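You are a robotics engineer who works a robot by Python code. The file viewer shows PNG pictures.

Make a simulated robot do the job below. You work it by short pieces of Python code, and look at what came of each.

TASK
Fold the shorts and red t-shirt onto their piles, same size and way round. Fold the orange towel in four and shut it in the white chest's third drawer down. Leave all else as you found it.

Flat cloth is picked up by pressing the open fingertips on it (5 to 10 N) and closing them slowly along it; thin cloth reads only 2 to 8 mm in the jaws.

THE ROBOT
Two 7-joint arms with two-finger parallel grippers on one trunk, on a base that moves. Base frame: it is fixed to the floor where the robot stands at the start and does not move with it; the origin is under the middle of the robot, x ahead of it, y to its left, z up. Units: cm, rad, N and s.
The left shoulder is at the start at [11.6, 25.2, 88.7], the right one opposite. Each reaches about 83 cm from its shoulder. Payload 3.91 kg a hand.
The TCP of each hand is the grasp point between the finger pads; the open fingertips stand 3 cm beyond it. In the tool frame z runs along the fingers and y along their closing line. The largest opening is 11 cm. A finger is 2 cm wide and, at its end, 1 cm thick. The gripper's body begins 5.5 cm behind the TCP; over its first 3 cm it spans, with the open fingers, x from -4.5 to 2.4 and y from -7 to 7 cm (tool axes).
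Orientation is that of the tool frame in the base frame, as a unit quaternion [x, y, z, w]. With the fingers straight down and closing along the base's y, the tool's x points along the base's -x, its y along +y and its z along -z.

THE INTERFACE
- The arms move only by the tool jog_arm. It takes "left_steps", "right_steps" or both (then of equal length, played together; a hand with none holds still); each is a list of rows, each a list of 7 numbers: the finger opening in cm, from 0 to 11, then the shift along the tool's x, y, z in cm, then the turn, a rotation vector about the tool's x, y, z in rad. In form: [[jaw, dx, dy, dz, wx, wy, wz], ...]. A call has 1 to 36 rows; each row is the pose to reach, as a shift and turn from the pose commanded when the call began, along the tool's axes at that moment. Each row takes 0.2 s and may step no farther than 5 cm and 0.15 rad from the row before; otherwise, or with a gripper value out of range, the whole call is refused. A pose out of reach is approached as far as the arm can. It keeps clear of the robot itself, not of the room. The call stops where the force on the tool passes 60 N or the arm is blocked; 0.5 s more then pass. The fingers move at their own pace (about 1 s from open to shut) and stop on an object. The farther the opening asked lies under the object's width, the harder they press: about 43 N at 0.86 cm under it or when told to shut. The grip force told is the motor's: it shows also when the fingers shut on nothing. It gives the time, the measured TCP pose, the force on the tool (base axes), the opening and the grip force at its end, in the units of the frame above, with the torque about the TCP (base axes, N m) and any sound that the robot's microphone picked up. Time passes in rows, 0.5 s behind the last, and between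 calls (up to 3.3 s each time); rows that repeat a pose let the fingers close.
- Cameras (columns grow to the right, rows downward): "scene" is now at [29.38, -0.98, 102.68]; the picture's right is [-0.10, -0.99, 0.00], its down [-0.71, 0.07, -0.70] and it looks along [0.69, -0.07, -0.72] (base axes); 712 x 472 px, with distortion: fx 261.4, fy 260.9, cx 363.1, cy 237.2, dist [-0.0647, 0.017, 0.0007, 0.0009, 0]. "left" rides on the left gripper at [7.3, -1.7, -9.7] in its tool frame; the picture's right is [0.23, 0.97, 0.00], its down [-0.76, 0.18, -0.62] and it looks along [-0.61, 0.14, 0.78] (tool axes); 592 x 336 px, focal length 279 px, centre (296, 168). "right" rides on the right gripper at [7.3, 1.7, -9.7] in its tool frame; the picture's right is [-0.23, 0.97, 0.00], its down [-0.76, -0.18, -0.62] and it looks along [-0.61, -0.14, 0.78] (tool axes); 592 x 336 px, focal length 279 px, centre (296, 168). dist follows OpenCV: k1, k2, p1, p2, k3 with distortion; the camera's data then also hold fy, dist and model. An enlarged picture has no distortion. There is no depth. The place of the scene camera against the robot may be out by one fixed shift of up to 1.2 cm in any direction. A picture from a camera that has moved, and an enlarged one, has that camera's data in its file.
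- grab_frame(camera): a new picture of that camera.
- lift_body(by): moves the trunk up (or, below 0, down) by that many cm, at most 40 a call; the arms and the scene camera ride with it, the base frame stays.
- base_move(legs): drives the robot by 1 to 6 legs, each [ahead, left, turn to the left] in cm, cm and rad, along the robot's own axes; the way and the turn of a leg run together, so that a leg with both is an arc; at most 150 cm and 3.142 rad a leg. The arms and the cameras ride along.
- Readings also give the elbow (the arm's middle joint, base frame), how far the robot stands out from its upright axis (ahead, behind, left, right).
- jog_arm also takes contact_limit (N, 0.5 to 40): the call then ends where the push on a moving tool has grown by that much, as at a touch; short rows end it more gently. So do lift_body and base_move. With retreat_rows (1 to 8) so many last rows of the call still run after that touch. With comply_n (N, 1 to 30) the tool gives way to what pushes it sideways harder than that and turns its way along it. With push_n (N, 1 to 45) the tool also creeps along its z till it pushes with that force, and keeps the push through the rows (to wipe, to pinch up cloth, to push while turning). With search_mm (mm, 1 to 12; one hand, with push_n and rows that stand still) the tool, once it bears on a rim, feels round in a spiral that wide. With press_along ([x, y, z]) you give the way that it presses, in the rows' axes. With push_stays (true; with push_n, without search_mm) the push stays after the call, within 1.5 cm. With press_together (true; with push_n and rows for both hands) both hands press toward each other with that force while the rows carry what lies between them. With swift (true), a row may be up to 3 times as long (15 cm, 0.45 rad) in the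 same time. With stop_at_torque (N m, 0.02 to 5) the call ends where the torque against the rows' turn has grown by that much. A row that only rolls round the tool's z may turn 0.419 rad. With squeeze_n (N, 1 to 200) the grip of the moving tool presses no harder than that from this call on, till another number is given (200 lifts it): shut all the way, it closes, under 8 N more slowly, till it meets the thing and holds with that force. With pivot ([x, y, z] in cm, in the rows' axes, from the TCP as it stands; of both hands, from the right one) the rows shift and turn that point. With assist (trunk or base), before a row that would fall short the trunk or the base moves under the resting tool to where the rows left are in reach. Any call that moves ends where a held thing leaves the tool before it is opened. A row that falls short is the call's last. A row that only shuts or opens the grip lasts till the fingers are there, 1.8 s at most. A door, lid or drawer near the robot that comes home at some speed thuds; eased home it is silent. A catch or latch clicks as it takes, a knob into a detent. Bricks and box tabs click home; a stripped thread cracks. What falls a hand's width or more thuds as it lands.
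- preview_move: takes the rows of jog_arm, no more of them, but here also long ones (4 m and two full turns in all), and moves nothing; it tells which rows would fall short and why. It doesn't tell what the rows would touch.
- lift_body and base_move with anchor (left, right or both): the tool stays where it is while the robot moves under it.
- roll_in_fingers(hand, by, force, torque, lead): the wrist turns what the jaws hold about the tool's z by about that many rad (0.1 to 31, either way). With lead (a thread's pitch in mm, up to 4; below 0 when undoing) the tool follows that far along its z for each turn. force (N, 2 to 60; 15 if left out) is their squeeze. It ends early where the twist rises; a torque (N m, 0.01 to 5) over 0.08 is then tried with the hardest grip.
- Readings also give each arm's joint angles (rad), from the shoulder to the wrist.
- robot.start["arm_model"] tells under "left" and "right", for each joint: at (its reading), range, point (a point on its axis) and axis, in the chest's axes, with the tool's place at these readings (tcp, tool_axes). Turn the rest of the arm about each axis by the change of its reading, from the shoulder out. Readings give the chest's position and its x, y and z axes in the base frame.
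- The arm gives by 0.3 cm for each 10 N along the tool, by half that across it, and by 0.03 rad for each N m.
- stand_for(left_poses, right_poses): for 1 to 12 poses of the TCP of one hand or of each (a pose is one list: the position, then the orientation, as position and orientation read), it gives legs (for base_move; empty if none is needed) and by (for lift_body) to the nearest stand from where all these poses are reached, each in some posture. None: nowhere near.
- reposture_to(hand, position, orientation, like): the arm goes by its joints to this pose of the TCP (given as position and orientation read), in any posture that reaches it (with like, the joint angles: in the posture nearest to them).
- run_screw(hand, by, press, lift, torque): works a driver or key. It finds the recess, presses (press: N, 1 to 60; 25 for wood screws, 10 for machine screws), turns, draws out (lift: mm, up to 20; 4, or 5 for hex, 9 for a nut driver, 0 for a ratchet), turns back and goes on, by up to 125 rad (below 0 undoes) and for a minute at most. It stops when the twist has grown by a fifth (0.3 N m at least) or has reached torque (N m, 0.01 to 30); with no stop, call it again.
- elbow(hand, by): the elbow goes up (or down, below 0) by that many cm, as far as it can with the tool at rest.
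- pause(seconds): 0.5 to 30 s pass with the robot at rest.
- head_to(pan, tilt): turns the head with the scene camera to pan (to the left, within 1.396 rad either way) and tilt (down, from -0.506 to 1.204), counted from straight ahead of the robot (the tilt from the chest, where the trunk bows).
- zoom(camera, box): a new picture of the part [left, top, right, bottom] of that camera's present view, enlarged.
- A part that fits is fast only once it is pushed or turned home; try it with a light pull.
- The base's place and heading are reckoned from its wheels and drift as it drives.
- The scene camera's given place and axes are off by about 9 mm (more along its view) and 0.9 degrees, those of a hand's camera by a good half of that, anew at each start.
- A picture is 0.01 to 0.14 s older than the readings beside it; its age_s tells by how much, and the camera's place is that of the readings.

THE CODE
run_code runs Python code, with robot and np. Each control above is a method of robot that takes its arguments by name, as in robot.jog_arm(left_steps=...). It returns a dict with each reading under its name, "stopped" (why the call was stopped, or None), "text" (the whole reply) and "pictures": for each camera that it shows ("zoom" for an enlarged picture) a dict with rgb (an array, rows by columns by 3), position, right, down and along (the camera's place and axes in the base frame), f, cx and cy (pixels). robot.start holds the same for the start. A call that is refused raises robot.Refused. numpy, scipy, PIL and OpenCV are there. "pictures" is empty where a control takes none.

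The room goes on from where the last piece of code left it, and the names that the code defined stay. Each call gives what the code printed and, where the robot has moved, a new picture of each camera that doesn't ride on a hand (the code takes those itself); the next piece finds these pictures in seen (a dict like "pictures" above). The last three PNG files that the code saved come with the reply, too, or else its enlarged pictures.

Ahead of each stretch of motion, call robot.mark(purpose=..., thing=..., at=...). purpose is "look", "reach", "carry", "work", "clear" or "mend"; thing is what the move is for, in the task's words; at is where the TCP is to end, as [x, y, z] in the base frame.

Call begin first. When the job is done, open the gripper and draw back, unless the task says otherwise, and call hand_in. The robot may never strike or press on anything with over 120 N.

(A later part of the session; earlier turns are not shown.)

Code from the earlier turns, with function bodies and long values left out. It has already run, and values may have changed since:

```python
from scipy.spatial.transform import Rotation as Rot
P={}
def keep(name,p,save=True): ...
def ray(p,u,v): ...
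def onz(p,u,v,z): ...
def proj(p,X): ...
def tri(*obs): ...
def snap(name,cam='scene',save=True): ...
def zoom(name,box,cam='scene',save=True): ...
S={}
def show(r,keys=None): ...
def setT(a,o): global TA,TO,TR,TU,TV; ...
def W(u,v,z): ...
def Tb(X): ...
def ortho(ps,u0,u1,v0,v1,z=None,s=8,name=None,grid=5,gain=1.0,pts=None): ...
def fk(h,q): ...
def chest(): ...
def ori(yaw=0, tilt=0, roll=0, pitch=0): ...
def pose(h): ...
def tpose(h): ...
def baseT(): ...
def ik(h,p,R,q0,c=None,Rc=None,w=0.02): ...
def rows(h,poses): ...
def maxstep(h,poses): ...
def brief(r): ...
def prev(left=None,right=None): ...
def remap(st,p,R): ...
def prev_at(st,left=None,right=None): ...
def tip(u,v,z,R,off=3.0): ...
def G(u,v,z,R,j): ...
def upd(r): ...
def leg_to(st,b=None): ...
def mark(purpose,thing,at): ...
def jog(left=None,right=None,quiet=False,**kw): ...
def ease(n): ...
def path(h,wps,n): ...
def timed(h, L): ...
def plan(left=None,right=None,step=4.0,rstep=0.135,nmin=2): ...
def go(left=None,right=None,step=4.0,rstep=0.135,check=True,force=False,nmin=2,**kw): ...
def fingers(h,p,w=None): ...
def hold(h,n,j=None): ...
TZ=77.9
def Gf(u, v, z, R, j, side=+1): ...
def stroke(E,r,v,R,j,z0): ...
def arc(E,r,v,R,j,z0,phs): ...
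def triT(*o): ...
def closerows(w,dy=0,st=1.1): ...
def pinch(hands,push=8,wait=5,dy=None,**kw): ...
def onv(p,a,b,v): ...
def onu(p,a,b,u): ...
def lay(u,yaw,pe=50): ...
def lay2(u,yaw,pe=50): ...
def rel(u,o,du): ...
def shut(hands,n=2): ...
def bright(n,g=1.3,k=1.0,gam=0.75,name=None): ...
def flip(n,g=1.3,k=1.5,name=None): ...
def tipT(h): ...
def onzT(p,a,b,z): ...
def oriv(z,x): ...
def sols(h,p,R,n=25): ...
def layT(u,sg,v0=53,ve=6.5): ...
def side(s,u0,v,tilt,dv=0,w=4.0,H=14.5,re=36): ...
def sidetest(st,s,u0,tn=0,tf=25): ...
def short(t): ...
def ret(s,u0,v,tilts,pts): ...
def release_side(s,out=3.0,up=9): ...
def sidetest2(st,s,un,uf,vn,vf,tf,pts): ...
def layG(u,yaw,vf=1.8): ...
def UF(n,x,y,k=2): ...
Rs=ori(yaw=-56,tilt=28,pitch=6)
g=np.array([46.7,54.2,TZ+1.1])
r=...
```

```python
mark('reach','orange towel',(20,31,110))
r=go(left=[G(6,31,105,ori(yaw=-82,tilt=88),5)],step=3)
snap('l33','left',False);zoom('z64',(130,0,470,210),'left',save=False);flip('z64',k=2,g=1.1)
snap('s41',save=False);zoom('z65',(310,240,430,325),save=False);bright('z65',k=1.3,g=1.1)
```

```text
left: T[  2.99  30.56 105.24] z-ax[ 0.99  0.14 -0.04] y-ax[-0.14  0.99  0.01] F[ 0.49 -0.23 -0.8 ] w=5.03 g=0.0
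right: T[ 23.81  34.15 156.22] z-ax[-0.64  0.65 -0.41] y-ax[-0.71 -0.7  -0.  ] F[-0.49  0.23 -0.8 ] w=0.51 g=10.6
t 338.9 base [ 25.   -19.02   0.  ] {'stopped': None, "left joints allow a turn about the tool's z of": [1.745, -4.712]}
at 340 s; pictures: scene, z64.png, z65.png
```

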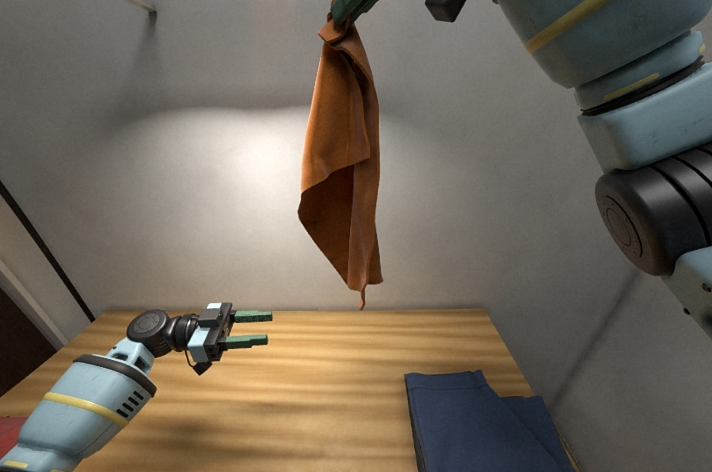

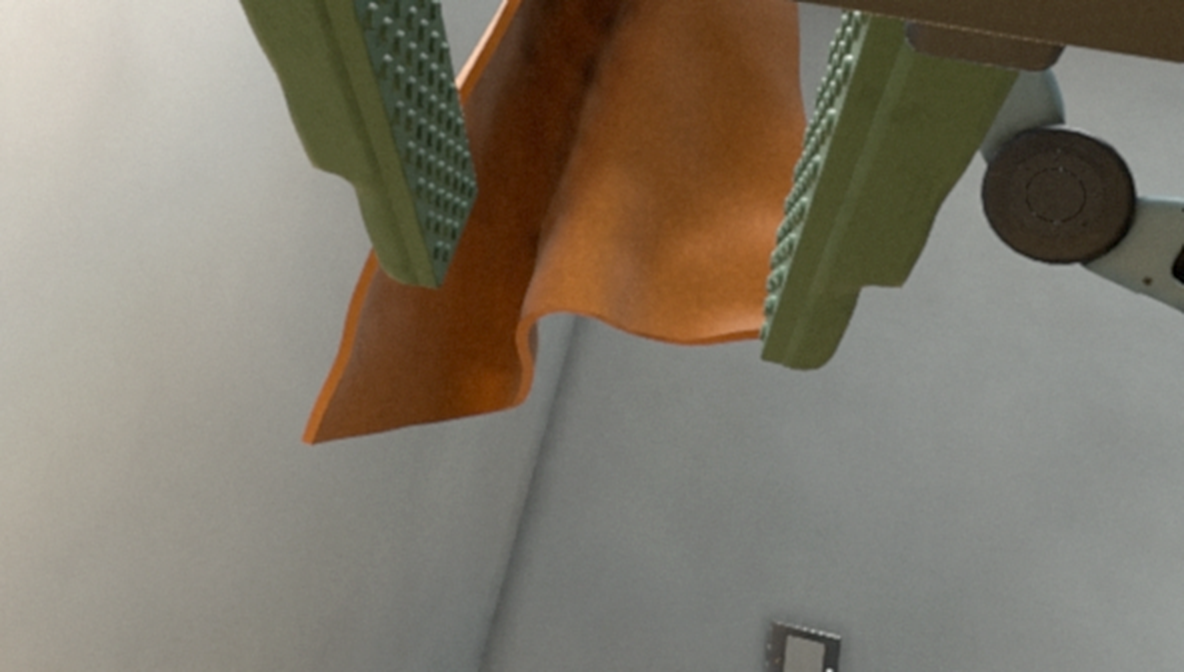

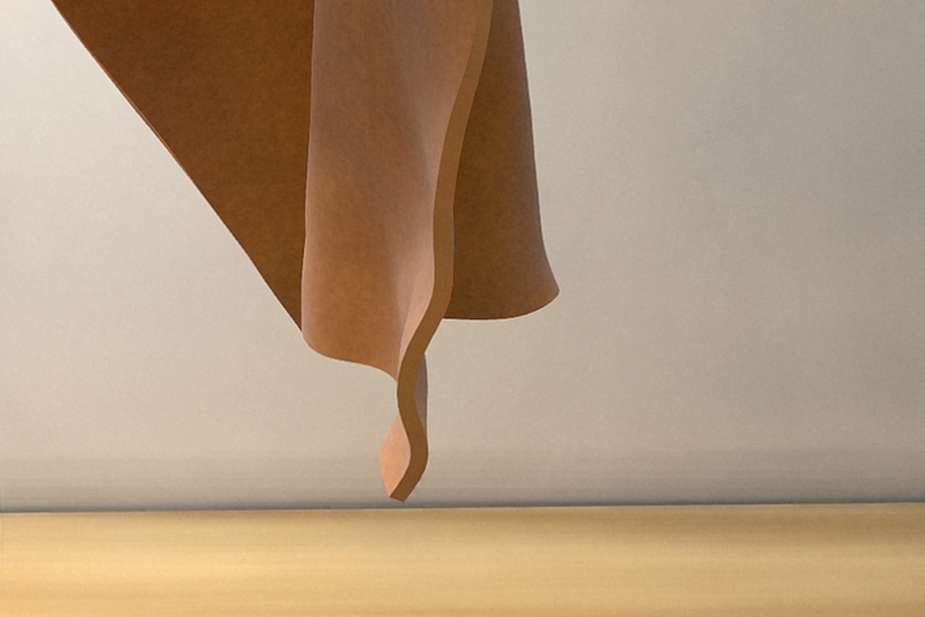

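```python
Y,e=triT(UF('z64',527,325),(P['z65'],305/1.3,335/1.3));print('fold',Y,e)
for v in [26,28,30]:
    X=onv(P['z65'],400/1.3,500/1.3,v);print(X,(np.array([591,335])-proj(P['z64'],W(*X))[0])*2)
Cb=onv(P['z65'],400/1.3,500/1.3,28)
tr0=tipT('right');tr=np.array([32,35,152.]);Rz=Rot.from_rotvec([0,0,np.radians(-65)]).as_matrix()
Cn=tr+Rz@(Cb-tr0);print(Cn)
Rg=ori(yaw=-55,tilt=115);pre=Cn+np.array([0,0,1])-8*Rg[:,2]
r=go(left=[G(*pre,Rg,4.0)],right=[G(*tr,ori(yaw=-20,tilt=66),0)],step=2.0,rstep=0.07)
if r:
    snap('s42',save=False);c=proj(P['s42'],W(*Cn))[0]
    zoom('z66',(c[0]-80,c[1]-55,c[0]+80,c[1]+55),save=False);bright('z66',k=1.5,g=1.1)
    snap('l34','left',False);zoom('z67',(130,0,470,210),'left',save=False);flip('z67',k=2,g=1.1)
```

```text
fold [ 21.73  37.16 110.32] [0.37, 0.37]
[ 24.8   26.   114.18] [858.93 319.22]
[ 24.78  28.   112.24] [799.34 359.31]
[ 24.76  30.   110.3 ] [737.37 401.  ]
[ 25.88  28.95 109.23]
left: T[ 17.73  23.31 105.59] z-ax[0.74 0.52 0.42] y-ax[-0.58  0.82 -0.  ] F[ 0.98 -0.36 -1.1 ] w=4.13 g=0.1
right: T[ 31.02  32.4  153.26] z-ax[ 0.32  0.86 -0.41] y-ax[-0.94  0.34 -0.01] F[-0.2   0.01 -0.7 ] w=0.51 g=9.9
t 344.8 base [ 24.99 -19.01   0.  ] {'stopped': None, "left joints allow a turn about the tool's z of": [1.396, -5.236], "right joints allow a turn about the tool's z of": [1.92, -4.363]}
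at 347 s; pictures: scene, z66.png, z67.png
```

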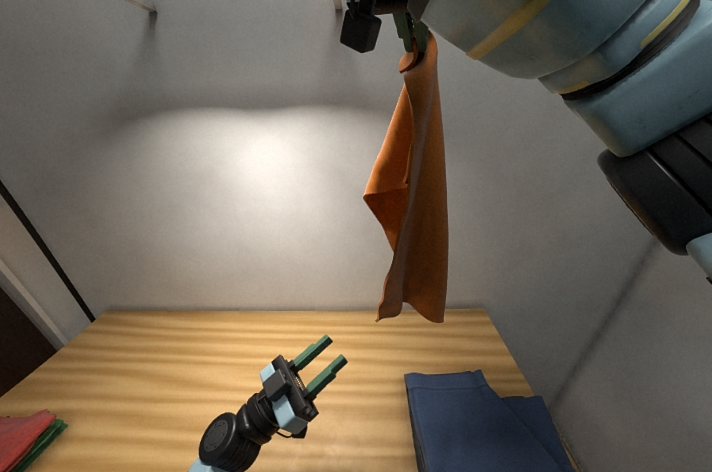

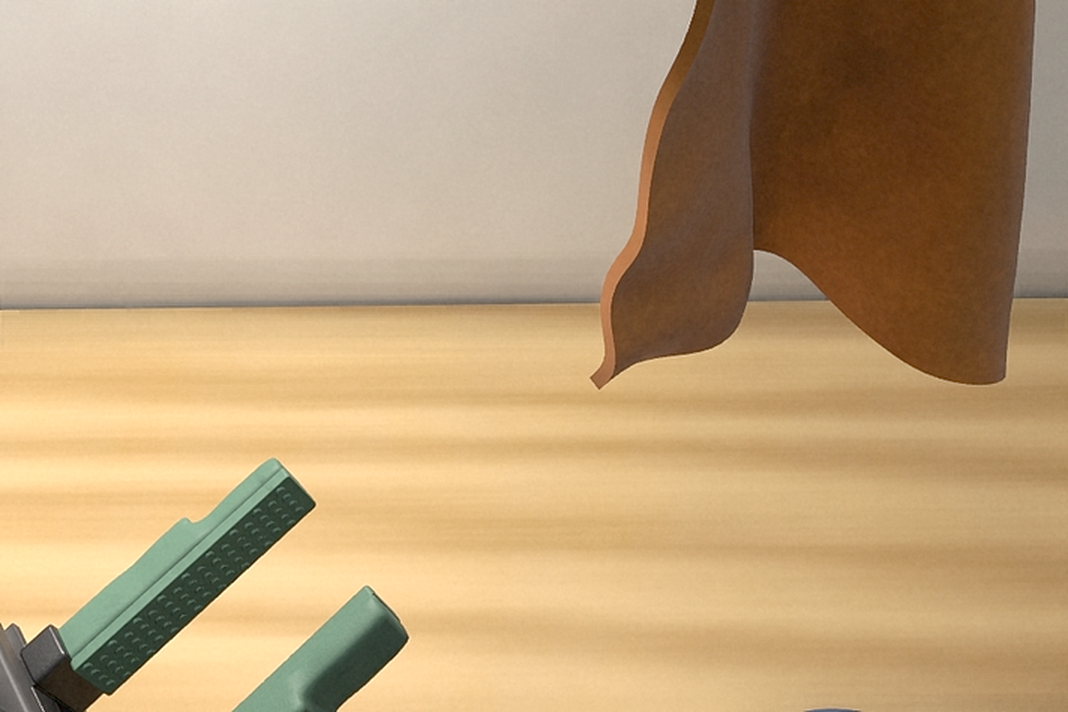

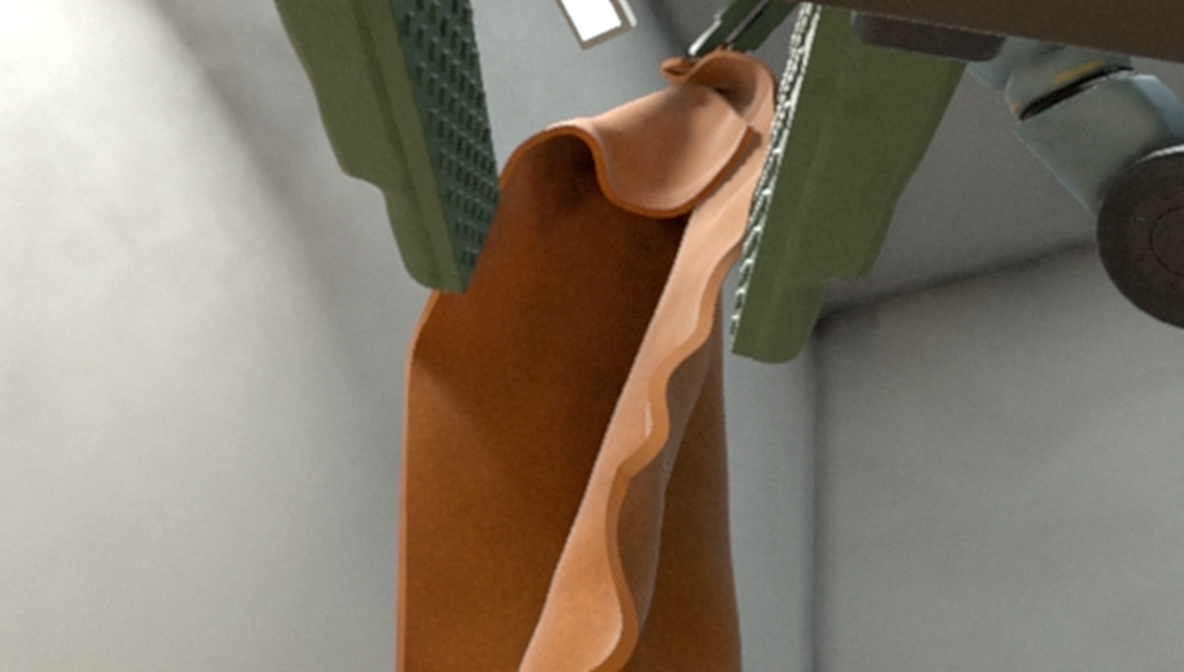

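```python
X,e=triT(UF('z67',625,476),(P['z66'],597/1.5,384/1.5));print(X,e)
Y,e2=triT(UF('z67',630,630),(P['z66'],728/1.5,340/1.5));print(Y,e2)
X=onzT(*UF('z67',625,476),X[2]);print(X)
if e[0]<0.7:
    g=X+np.array([2.9*0.82,2.9*0.57,2.5])+np.array([0.2,-0.25,0])
    r=go(left=[G(*(g-5*Rg[:,2]),Rg,4.0),G(*g,Rg,3.8)],step=2.2)
    snap('l35','left',False);flip('l35',k=1.4,g=1.1)
    shut(['left']);snap('l36','left',False);flip('l36',k=1.4,g=1.1)
```

```text
[ 27.12  28.25 109.2 ] [0.71, 0.71]
[ 31.27  30.33 108.84] [0.64, 0.64]
[ 26.32  28.39 109.2 ]
at 347 s; pictures: none, as the robot has not moved
```

```python
g=X+np.array([2.9*0.82,2.9*0.57,2.5])+np.array([0.3,-0.2,0])
r=go(left=[G(*(g-6.5*Rg[:,2]),Rg,4.0)],step=2.0)
snap('s42',save=False)
zoom('z66',(c[0]-60,c[1]-40,c[0]+60,c[1]+40),save=False);bright('z66',k=1.3,g=1.1)
snap('l34','left',False);zoom('z68',(130,0,470,210),'left',save=False);flip('z68',k=2,g=1.1)
```

```text
left: T[ 21.93  24.87 107.73] z-ax[0.74 0.52 0.42] y-ax[-0.57  0.82  0.  ] F[ 1.3  -0.08 -1.2 ] w=4.13 g=0.1
right: T[ 31.11  32.38 153.29] z-ax[ 0.31  0.86 -0.41] y-ax[-0.94  0.34 -0.  ] F[-0.31 -0.18 -0.8 ] w=0.51 g=10.6
t 349.0 base [ 25.   -19.02   0.  ] {'stopped': None, "left joints allow a turn about the tool's z of": [1.396, -5.236]}
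at 350 s; pictures: scene, z66.png, z68.png
```

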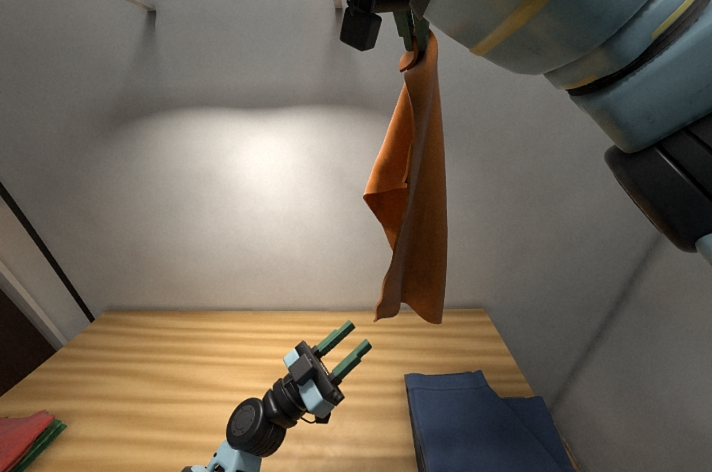

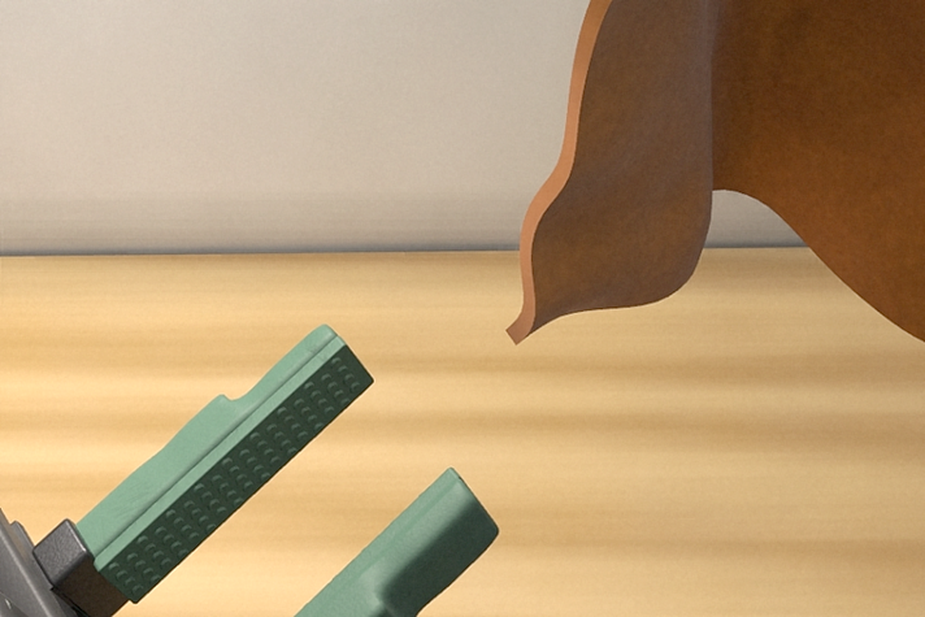

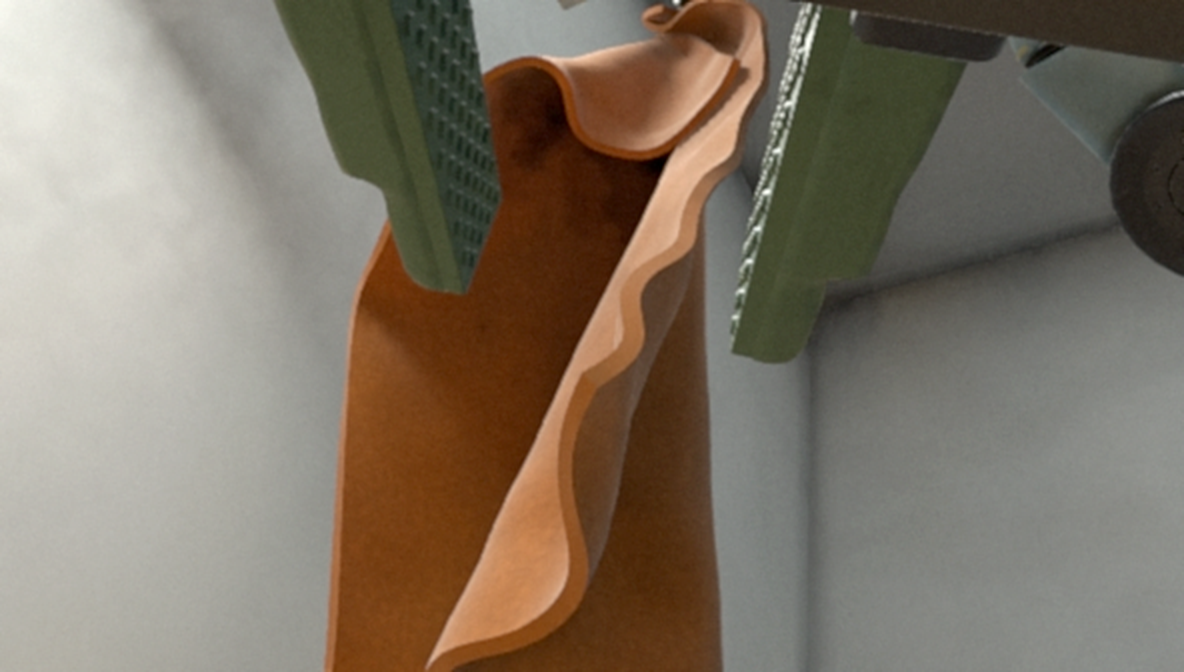

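```python
X,e=triT(UF('z68',587,380),(P['z66'],513/1.3,339/1.3));print(X,e,triT(UF('z68',587,380),UF('z67',625,476)))
X=onzT(*UF('z68',587,380),X[2]+0.2);print(X)
g=X+np.array([2.9*0.82,2.9*0.57,2.4]);print(g)
if e[0]<0.8:
    r=go(left=[G(*g,Rg,3.6)],step=2.0)
    snap('l35','left',False);flip('l35',k=1.4,g=1.1)
    shut(['left']);snap('l36','left',False);flip('l36',k=1.4,g=1.1)
```

```text
[ 26.81  28.06 109.32] [0.3, 0.3] (array([ 26.83,  28.63, 109.82]), [0.17, 0.17])
[ 26.62  28.25 109.52]
[ 29.    29.9  111.92]
left: T[ 26.84  28.29 110.6 ] z-ax[0.74 0.52 0.42] y-ax[-0.57  0.82 -0.  ] F[ 1.08 -0.37 -1.1 ] w=3.55 g=0.1
right: T[ 31.06  32.4  153.27] z-ax[ 0.31  0.86 -0.41] y-ax[-0.94  0.34 -0.  ] F[-0.51 -0.07 -0.8 ] w=0.51 g=10.1
t 351.2 base [ 24.99 -19.01   0.  ] {'stopped': None, "left joints allow a turn about the tool's z of": [1.396, -5.236]}
left: T[ 26.86  28.3  110.58] z-ax[0.74 0.52 0.42] y-ax[-0.57  0.82 -0.  ] F[ 1.18 -0.37 -1.1 ] w=0.31 g=43.0
right: T[ 31.08  32.41 153.27] z-ax[ 0.31  0.86 -0.41] y-ax[-0.94  0.34 -0.  ] F[-0.51 -0.07 -0.9 ] w=0.51 g=10.0
t 352.3 base [ 25.   -19.02   0.  ] {'stopped': None, "left joints allow a turn about the tool's z of": [1.396, -5.236]}
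at 352 s; pictures: scene, l35.png, l36.png
```

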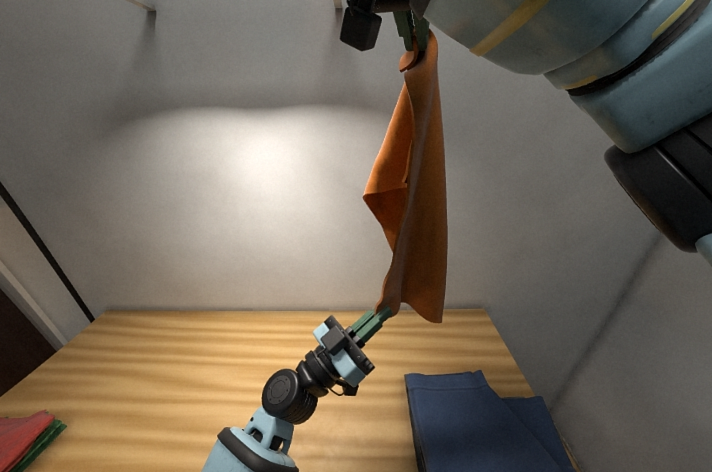

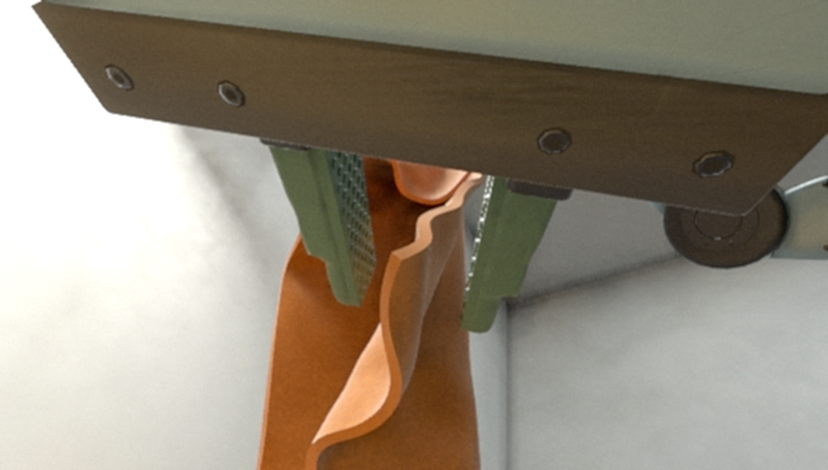

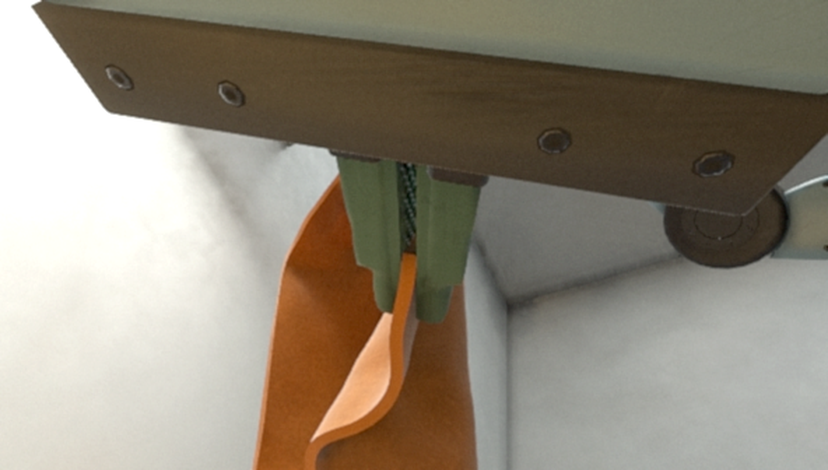

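```python
mark('work','orange towel',(7,33,120))
r=go(left=[G(8,31,114,ori(yaw=-72,tilt=82),0),G(-12,33,118,ori(yaw=-90,tilt=45),0)],right=[G(30,34,138,ori(yaw=35,tilt=58),0),G(27,33,118,ori(yaw=90,tilt=45),0)],step=3,rstep=0.11)
snap('s43',save=False);zoom('z69',(120,200,440,420),save=False);bright('z69',k=1.6,g=1.1)
c=proj(P['s43'],W(27,33,117))[0];zoom('z70',(c[0]-60,c[1]-30,c[0]+40,c[1]+45),save=False);bright('z70',k=1.3,g=1.1)
snap('r36','right',False);flip('r36',k=1.5,g=1.0)
```

```text
left: T[-14.13  32.97 120.29] z-ax[ 0.7  -0.   -0.71] y-ax[0. 1. 0.] F[ 0.35  0.78 -1.1 ] w=0.27 g=42.7
right: T[ 29.11  33.04 120.08] z-ax[-0.71 -0.   -0.7 ] y-ax[ 0. -1. -0.] F[-0.7   0.04 -0.3 ] w=0.51 g=9.8
t 357.6 base [ 25.   -19.02   0.  ] {'stopped': None, "left joints allow a turn about the tool's z of": [1.745, -4.363], "right joints allow a turn about the tool's z of": [3.665, -2.269]}
at 360 s; pictures: scene, z69.png, z70.png, r36.png
```

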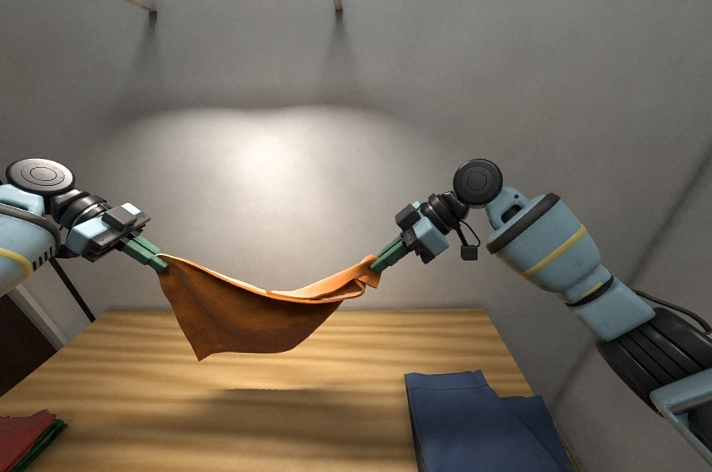

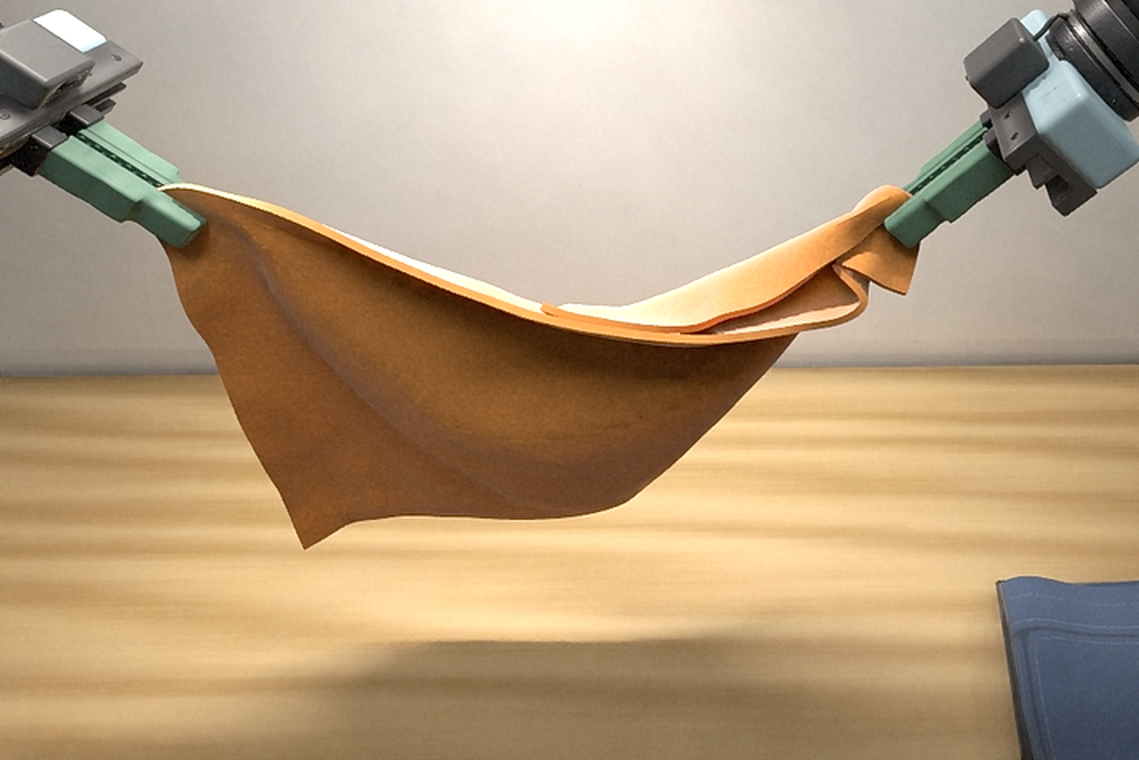

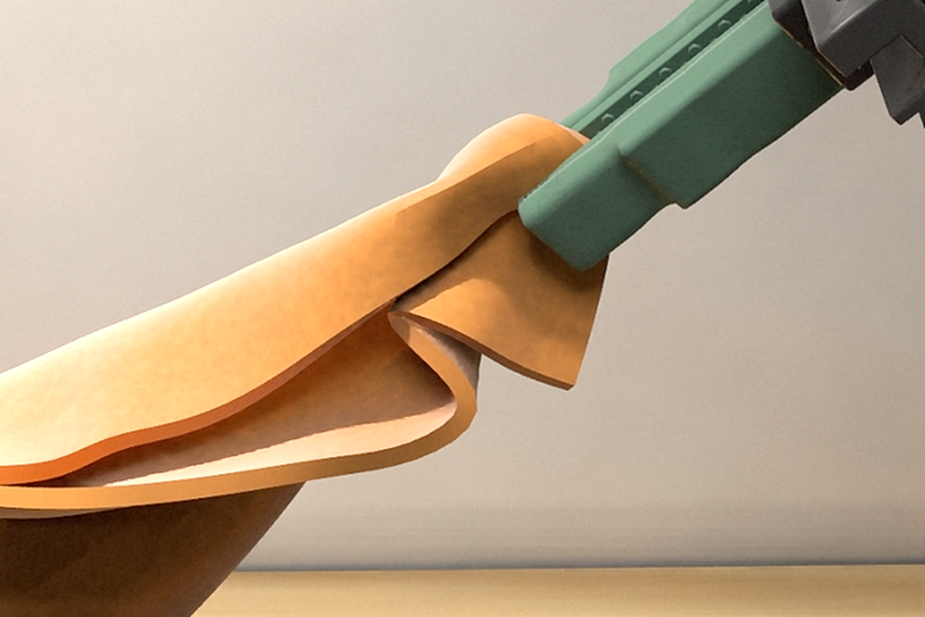

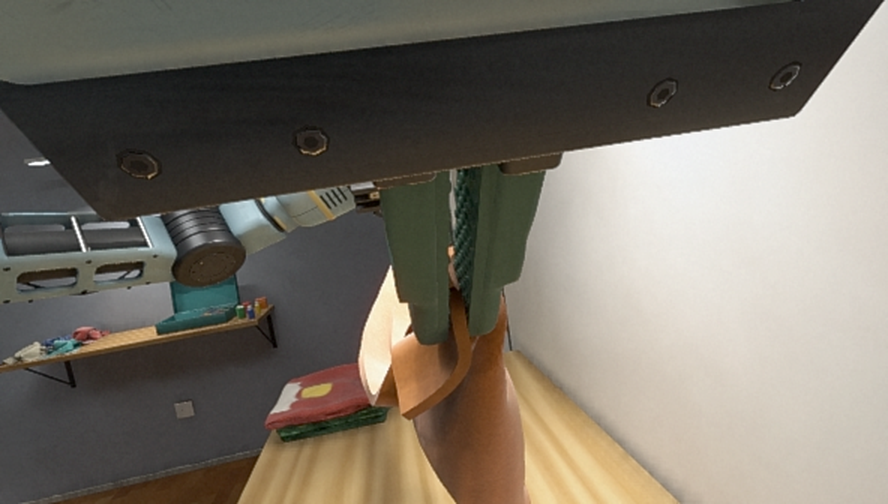

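```python
mark('mend','orange towel',(24,30,104))
r=go(left=[G(-2,32,137,ori(yaw=-88,tilt=50),0),G(10,30,152,ori(yaw=-85,tilt=58),0)],right=[G(26,31,115,ori(yaw=90,tilt=65),0),G(20,30,114,ori(yaw=90,tilt=80),0)],step=3,rstep=0.11)
if r:
    jog(right=[G(20,30,114,ori(yaw=90,tilt=80),4)]*2,quiet=True)
    r=go(right=[G(29,29,108,ori(yaw=88,tilt=84),5),G(31,29,100,ori(yaw=88,tilt=88),5)],step=3)
    snap('s44',save=False);zoom('z71',(200,20,440,180),save=False);bright('z71',k=1.2,g=1.1)
    zoom('z72',(200,190,440,350),save=False);bright('z72',k=1.5,g=1.1)
    snap('r37','right',False);zoom('z73',(130,0,470,210),'right',save=False);flip('z73',k=2,g=1.1)
```

```text
left: T[  7.57  29.94 153.56] z-ax[ 0.84  0.08 -0.53] y-ax[-0.09  1.    0.  ] F[ 0.14  0.69 -1.5 ] w=0.27 g=43.1
right: T[ 22.96  30.02 114.51] z-ax[-0.98  0.   -0.17] y-ax[-0. -1. -0.] F[-0.3   0.02 -0.2 ] w=0.51 g=9.6
t 363.8 base [ 25.   -19.02   0.  ] {'stopped': None, "left joints allow a turn about the tool's z of": [2.443, -3.665], "right joints allow a turn about the tool's z of": [4.363, -2.094]}
left: T[  7.5   29.94 153.57] z-ax[ 0.85  0.08 -0.53] y-ax[-0.09  1.    0.  ] F[ 0.43  0.47 -1.2 ] w=0.27 g=43.1
right: T[ 34.02  28.87 100.2 ] z-ax[-1.    0.03 -0.04] y-ax[-0.03 -1.   -0.  ] F[-0.49  0.23 -0.2 ] w=4.91 g=0.0
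t 367.4 base [ 25.   -19.02   0.  ] {'stopped': None, "right joints allow a turn about the tool's z of": [4.887, -1.571]}
at 371 s; pictures: scene, z71.png, z72.png, z73.png
```

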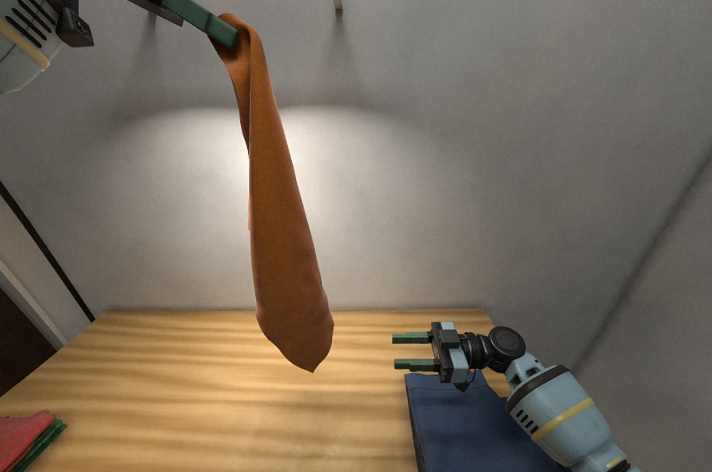

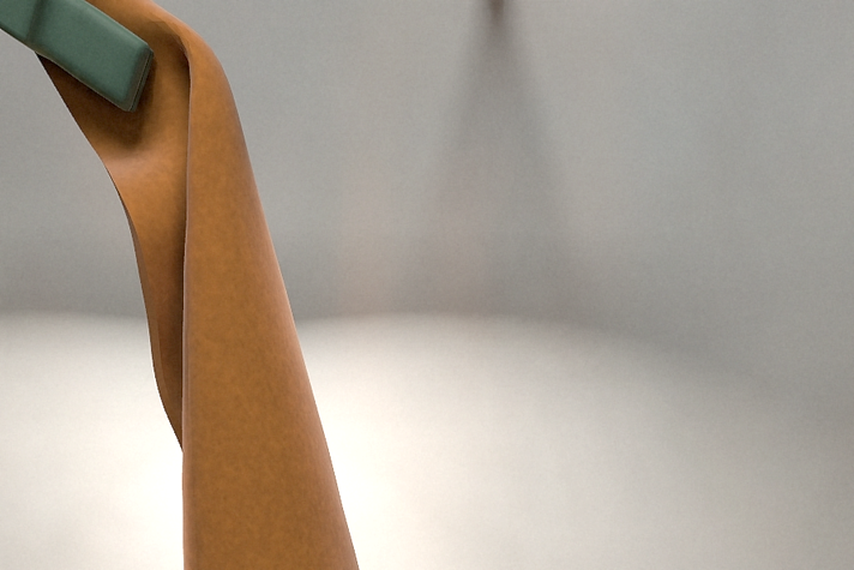

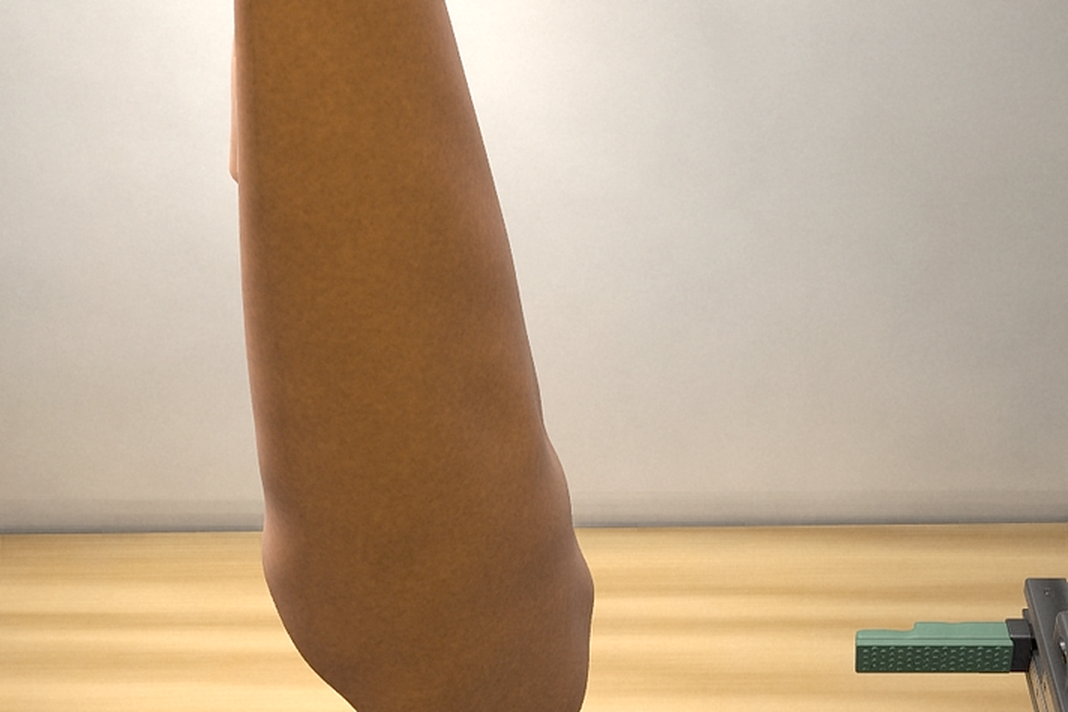

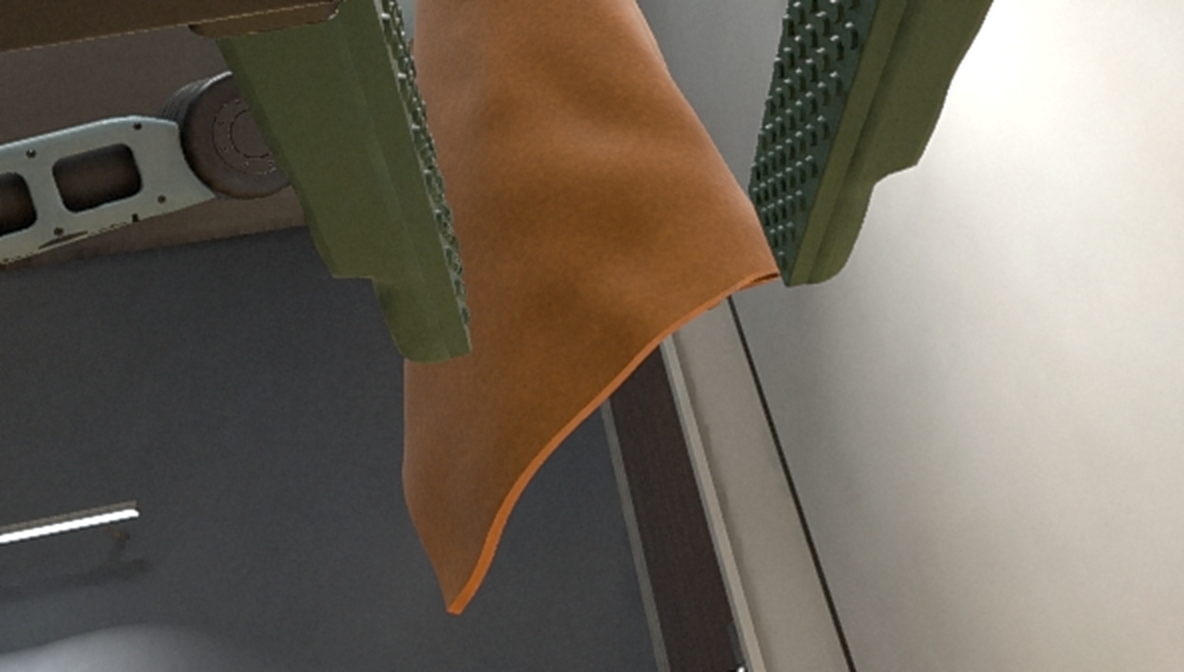

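```python
snap('s44',save=False);zoom('z72',(235,270,375,385),save=False);bright('z72',k=1.3,g=1.1)
snap('r37','right',False);zoom('z73',(130,0,470,210),'right',save=False);flip('z73',k=2,g=1.1)
snap('l37','left',False);flip('l37',k=1.5,g=1.0)
X,e=triT((P['s44'],313,372),UF('z73',455,612));tl=tipT('left');print(X,e,tl,np.linalg.norm(X-tl))
print([onu(*UF('z73',778,273),u) for u in(12,15,18)])
```

```text
[15.28 25.02 98.27] [0.09, 0.09] [ 10.04  30.18 151.99] 54.21839509045615
[array([ 12.  ,  38.93, 108.04]), array([ 15.  ,  37.81, 106.67]), array([ 18.  ,  36.69, 105.3 ])]
at 378 s; pictures: z72.png, z73.png, l37.png
```

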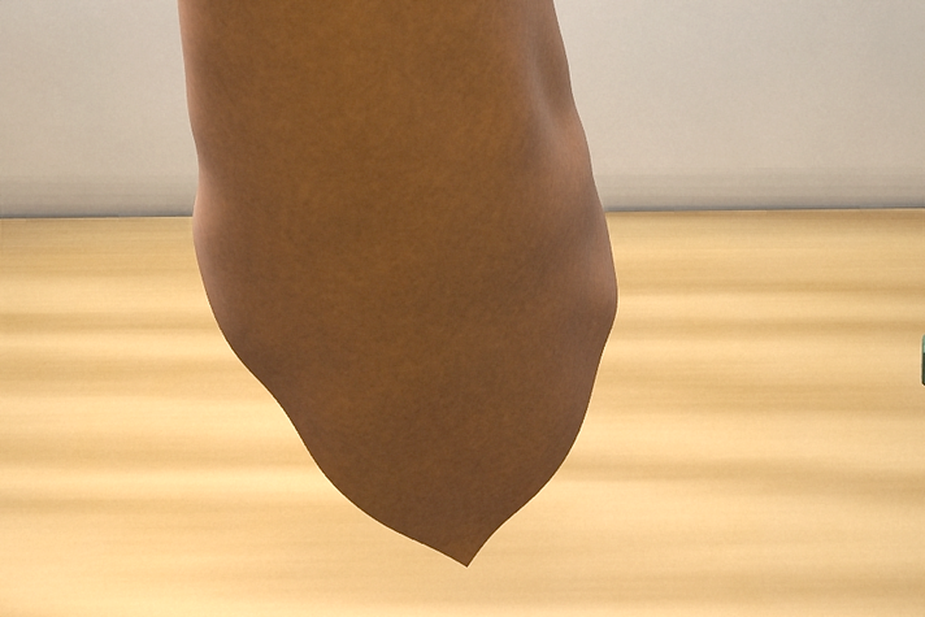

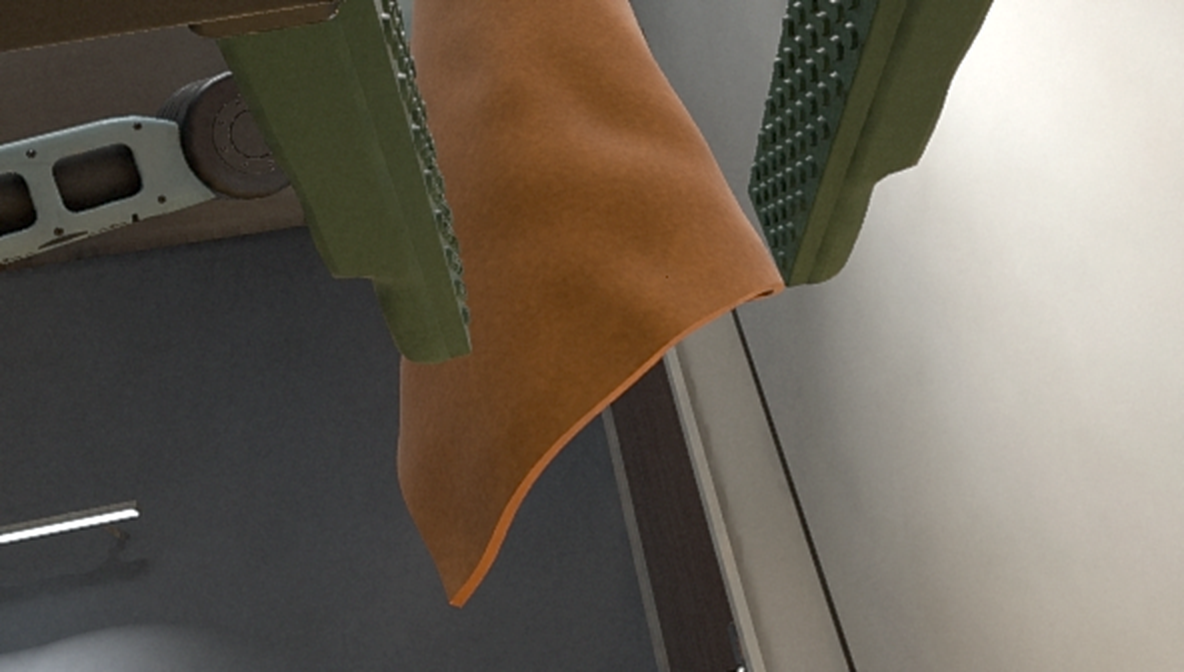

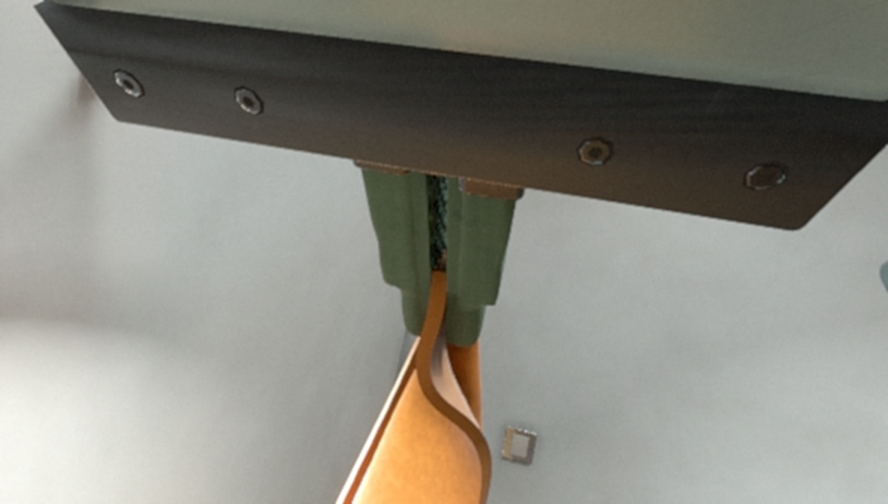

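```python
r=go(left=[G(9,33,151,ori(yaw=-25,tilt=62),0),G(8,33,151,ori(yaw=35,tilt=62),0)],right=[G(30,28,101,ori(yaw=85,tilt=90),4.5),G(27,26,102,ori(yaw=80,tilt=95),4.2)],step=2,rstep=0.1)
if r:
    snap('s45',save=False);zoom('z74',(190,200,400,380),save=False);bright('z74',k=1.5,g=1.1)
    snap('r38','right',False);zoom('z75',(130,0,470,210),'right',save=False);flip('z75',k=2,g=1.1)
```

```text
left: T[  9.51  30.82 152.36] z-ax[-0.5   0.72 -0.47] y-ax[-0.82 -0.57  0.  ] F[ 1.52  0.31 -1.  ] w=0.27 g=42.6
right: T[ 29.94  25.55 101.7 ] z-ax[-0.98  0.17  0.09] y-ax[-0.17 -0.98 -0.  ] F[-0.39  0.12 -0.2 ] w=4.29 g=0.1
t 384.8 base [ 24.99 -19.01   0.  ] {'stopped': None, "left joints allow a turn about the tool's z of": [4.363, -1.571], "right joints allow a turn about the tool's z of": [4.887, -1.571]}
at 386 s; pictures: scene, z74.png, z75.png
```

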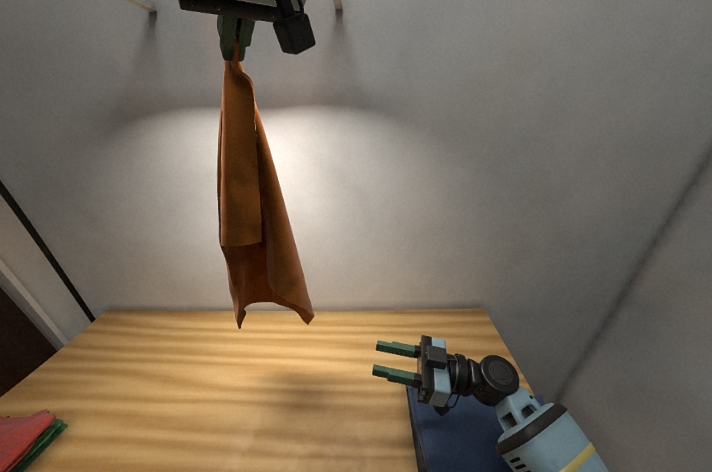

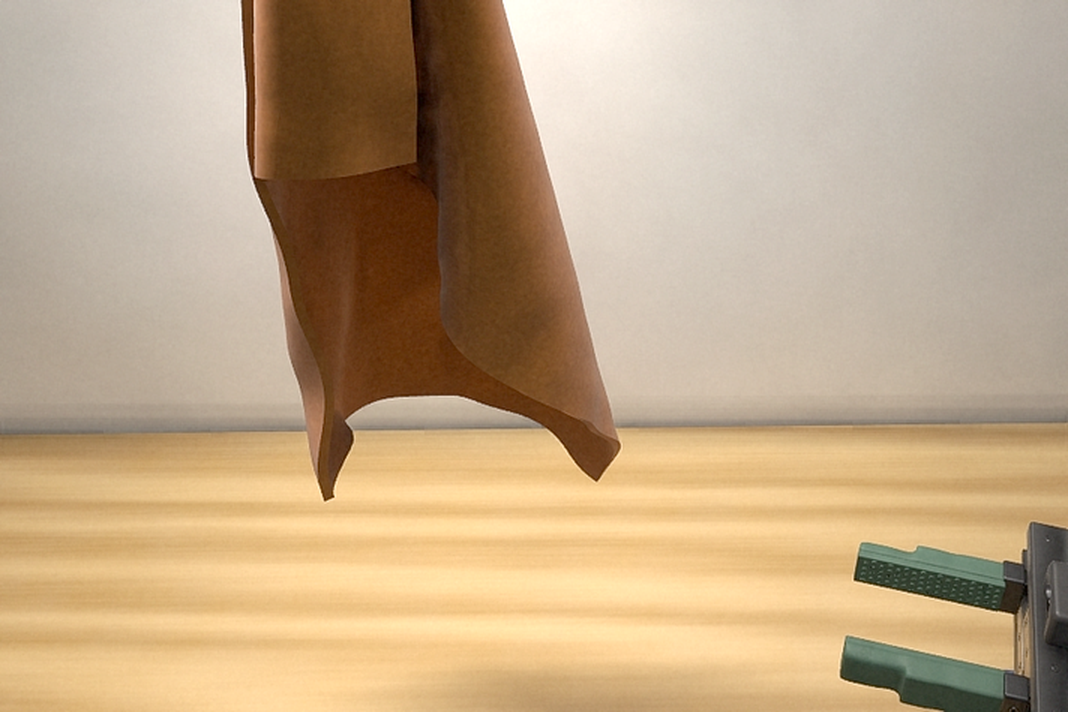

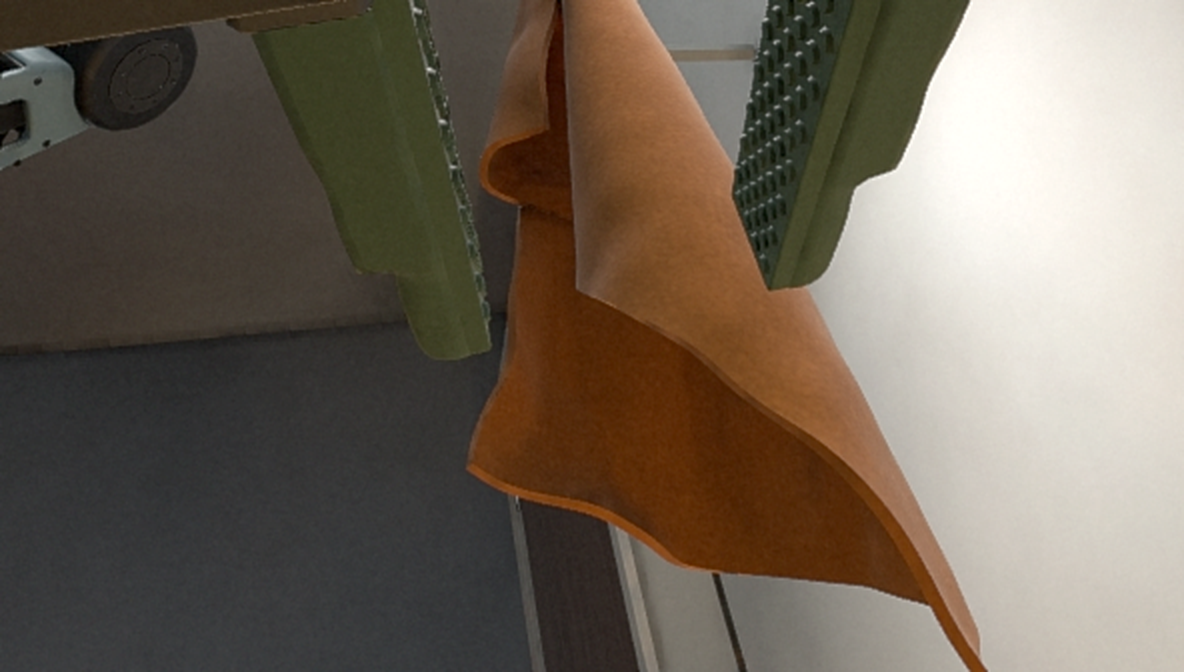

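```python
X,e=triT((P['z74'],328/1.5,498/1.5),UF('z75',470,467));print(X,e)
Y,e=triT((P['z74'],352/1.5,438/1.5),UF('z75',610,520));print(Y,e)
for yw,sh in [(40,(0,0)),(30,(0,0)),(30,(4,3)),(45,(4,3))]:
    Rg=ori(yaw=yw,tilt=112);g=X+np.array([sh[0],sh[1]+2.7,2.3])
    print(yw,sh,short(prev(right=[G(*(g-9*Rg[:,2]),Rg,4.5),G(*g,Rg,4.5)])['text']))
print(short(prev(left=[G(12,36,152,ori(yaw=50,tilt=68),0)])['text']))
```

```text
[  3.21  25.96 109.64] [0.15, 0.15]
[  1.41  31.73 107.39] [0.02, 0.02]
40 (0, 0) every row is in reach
30 (0, 0) every row is in reach
30 (4, 3) every row is in reach
45 (4, 3) right hand would fall short: row 1, 2 (row 1: the arm would meet the robot's body; short by 2.2 cm and 0.087 rad)
every row is in reach
at 386 s; pictures: scene
```

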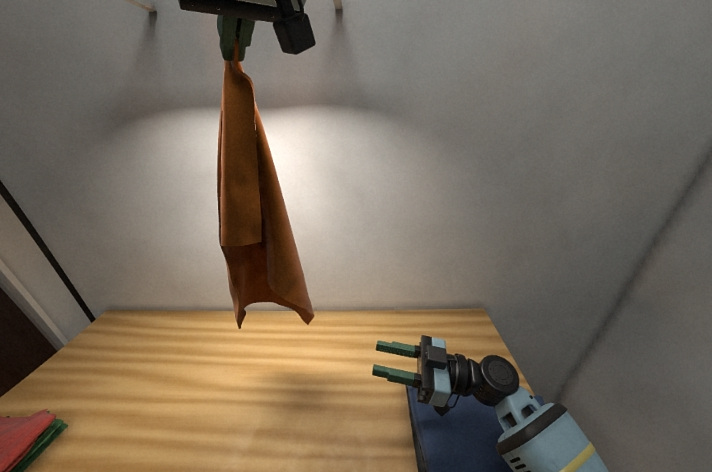

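```python
Rg=ori(yaw=32,tilt=108);g=X+np.array([-1.0,2.9,2.0])
mark('reach','orange towel',g)
r=go(right=[G(17,20,105,ori(yaw=55,tilt=100),4.2),G(*(g-7.5*Rg[:,2]),Rg,4.2)],step=3)
if r:
    print(Tb(S['right_elbow']),S['right_joint angles'])
    snap('s46',save=False);zoom('z76',(190,280,310,370),save=False);bright('z76',k=1.3,g=1.1)
    snap('r39','right',False);zoom('z77',(130,0,470,210),'right',save=False);flip('z77',k=2,g=1.1)
```

```text
left: T[  9.46  30.78 152.35] z-ax[-0.51  0.72 -0.47] y-ax[-0.82 -0.57  0.01] F[ 1.74  0.59 -1.1 ] w=0.27 g=42.0
right: T[  7.48  20.51 108.46] z-ax[-0.5   0.81  0.31] y-ax[-0.85 -0.52  0.  ] F[-0.11 -0.19 -0.4 ] w=4.29 g=0.2
t 388.9 base [ 24.99 -19.01   0.  ] {'stopped': None, "right joints allow a turn about the tool's z of": [0.698, -2.094]}
[45.65 -4.04 95.81] [0.559, -0.058, -1.203, 1.691, 1.822, 0.71, -1.676]
at 389 s; pictures: scene, z76.png, z77.png
```

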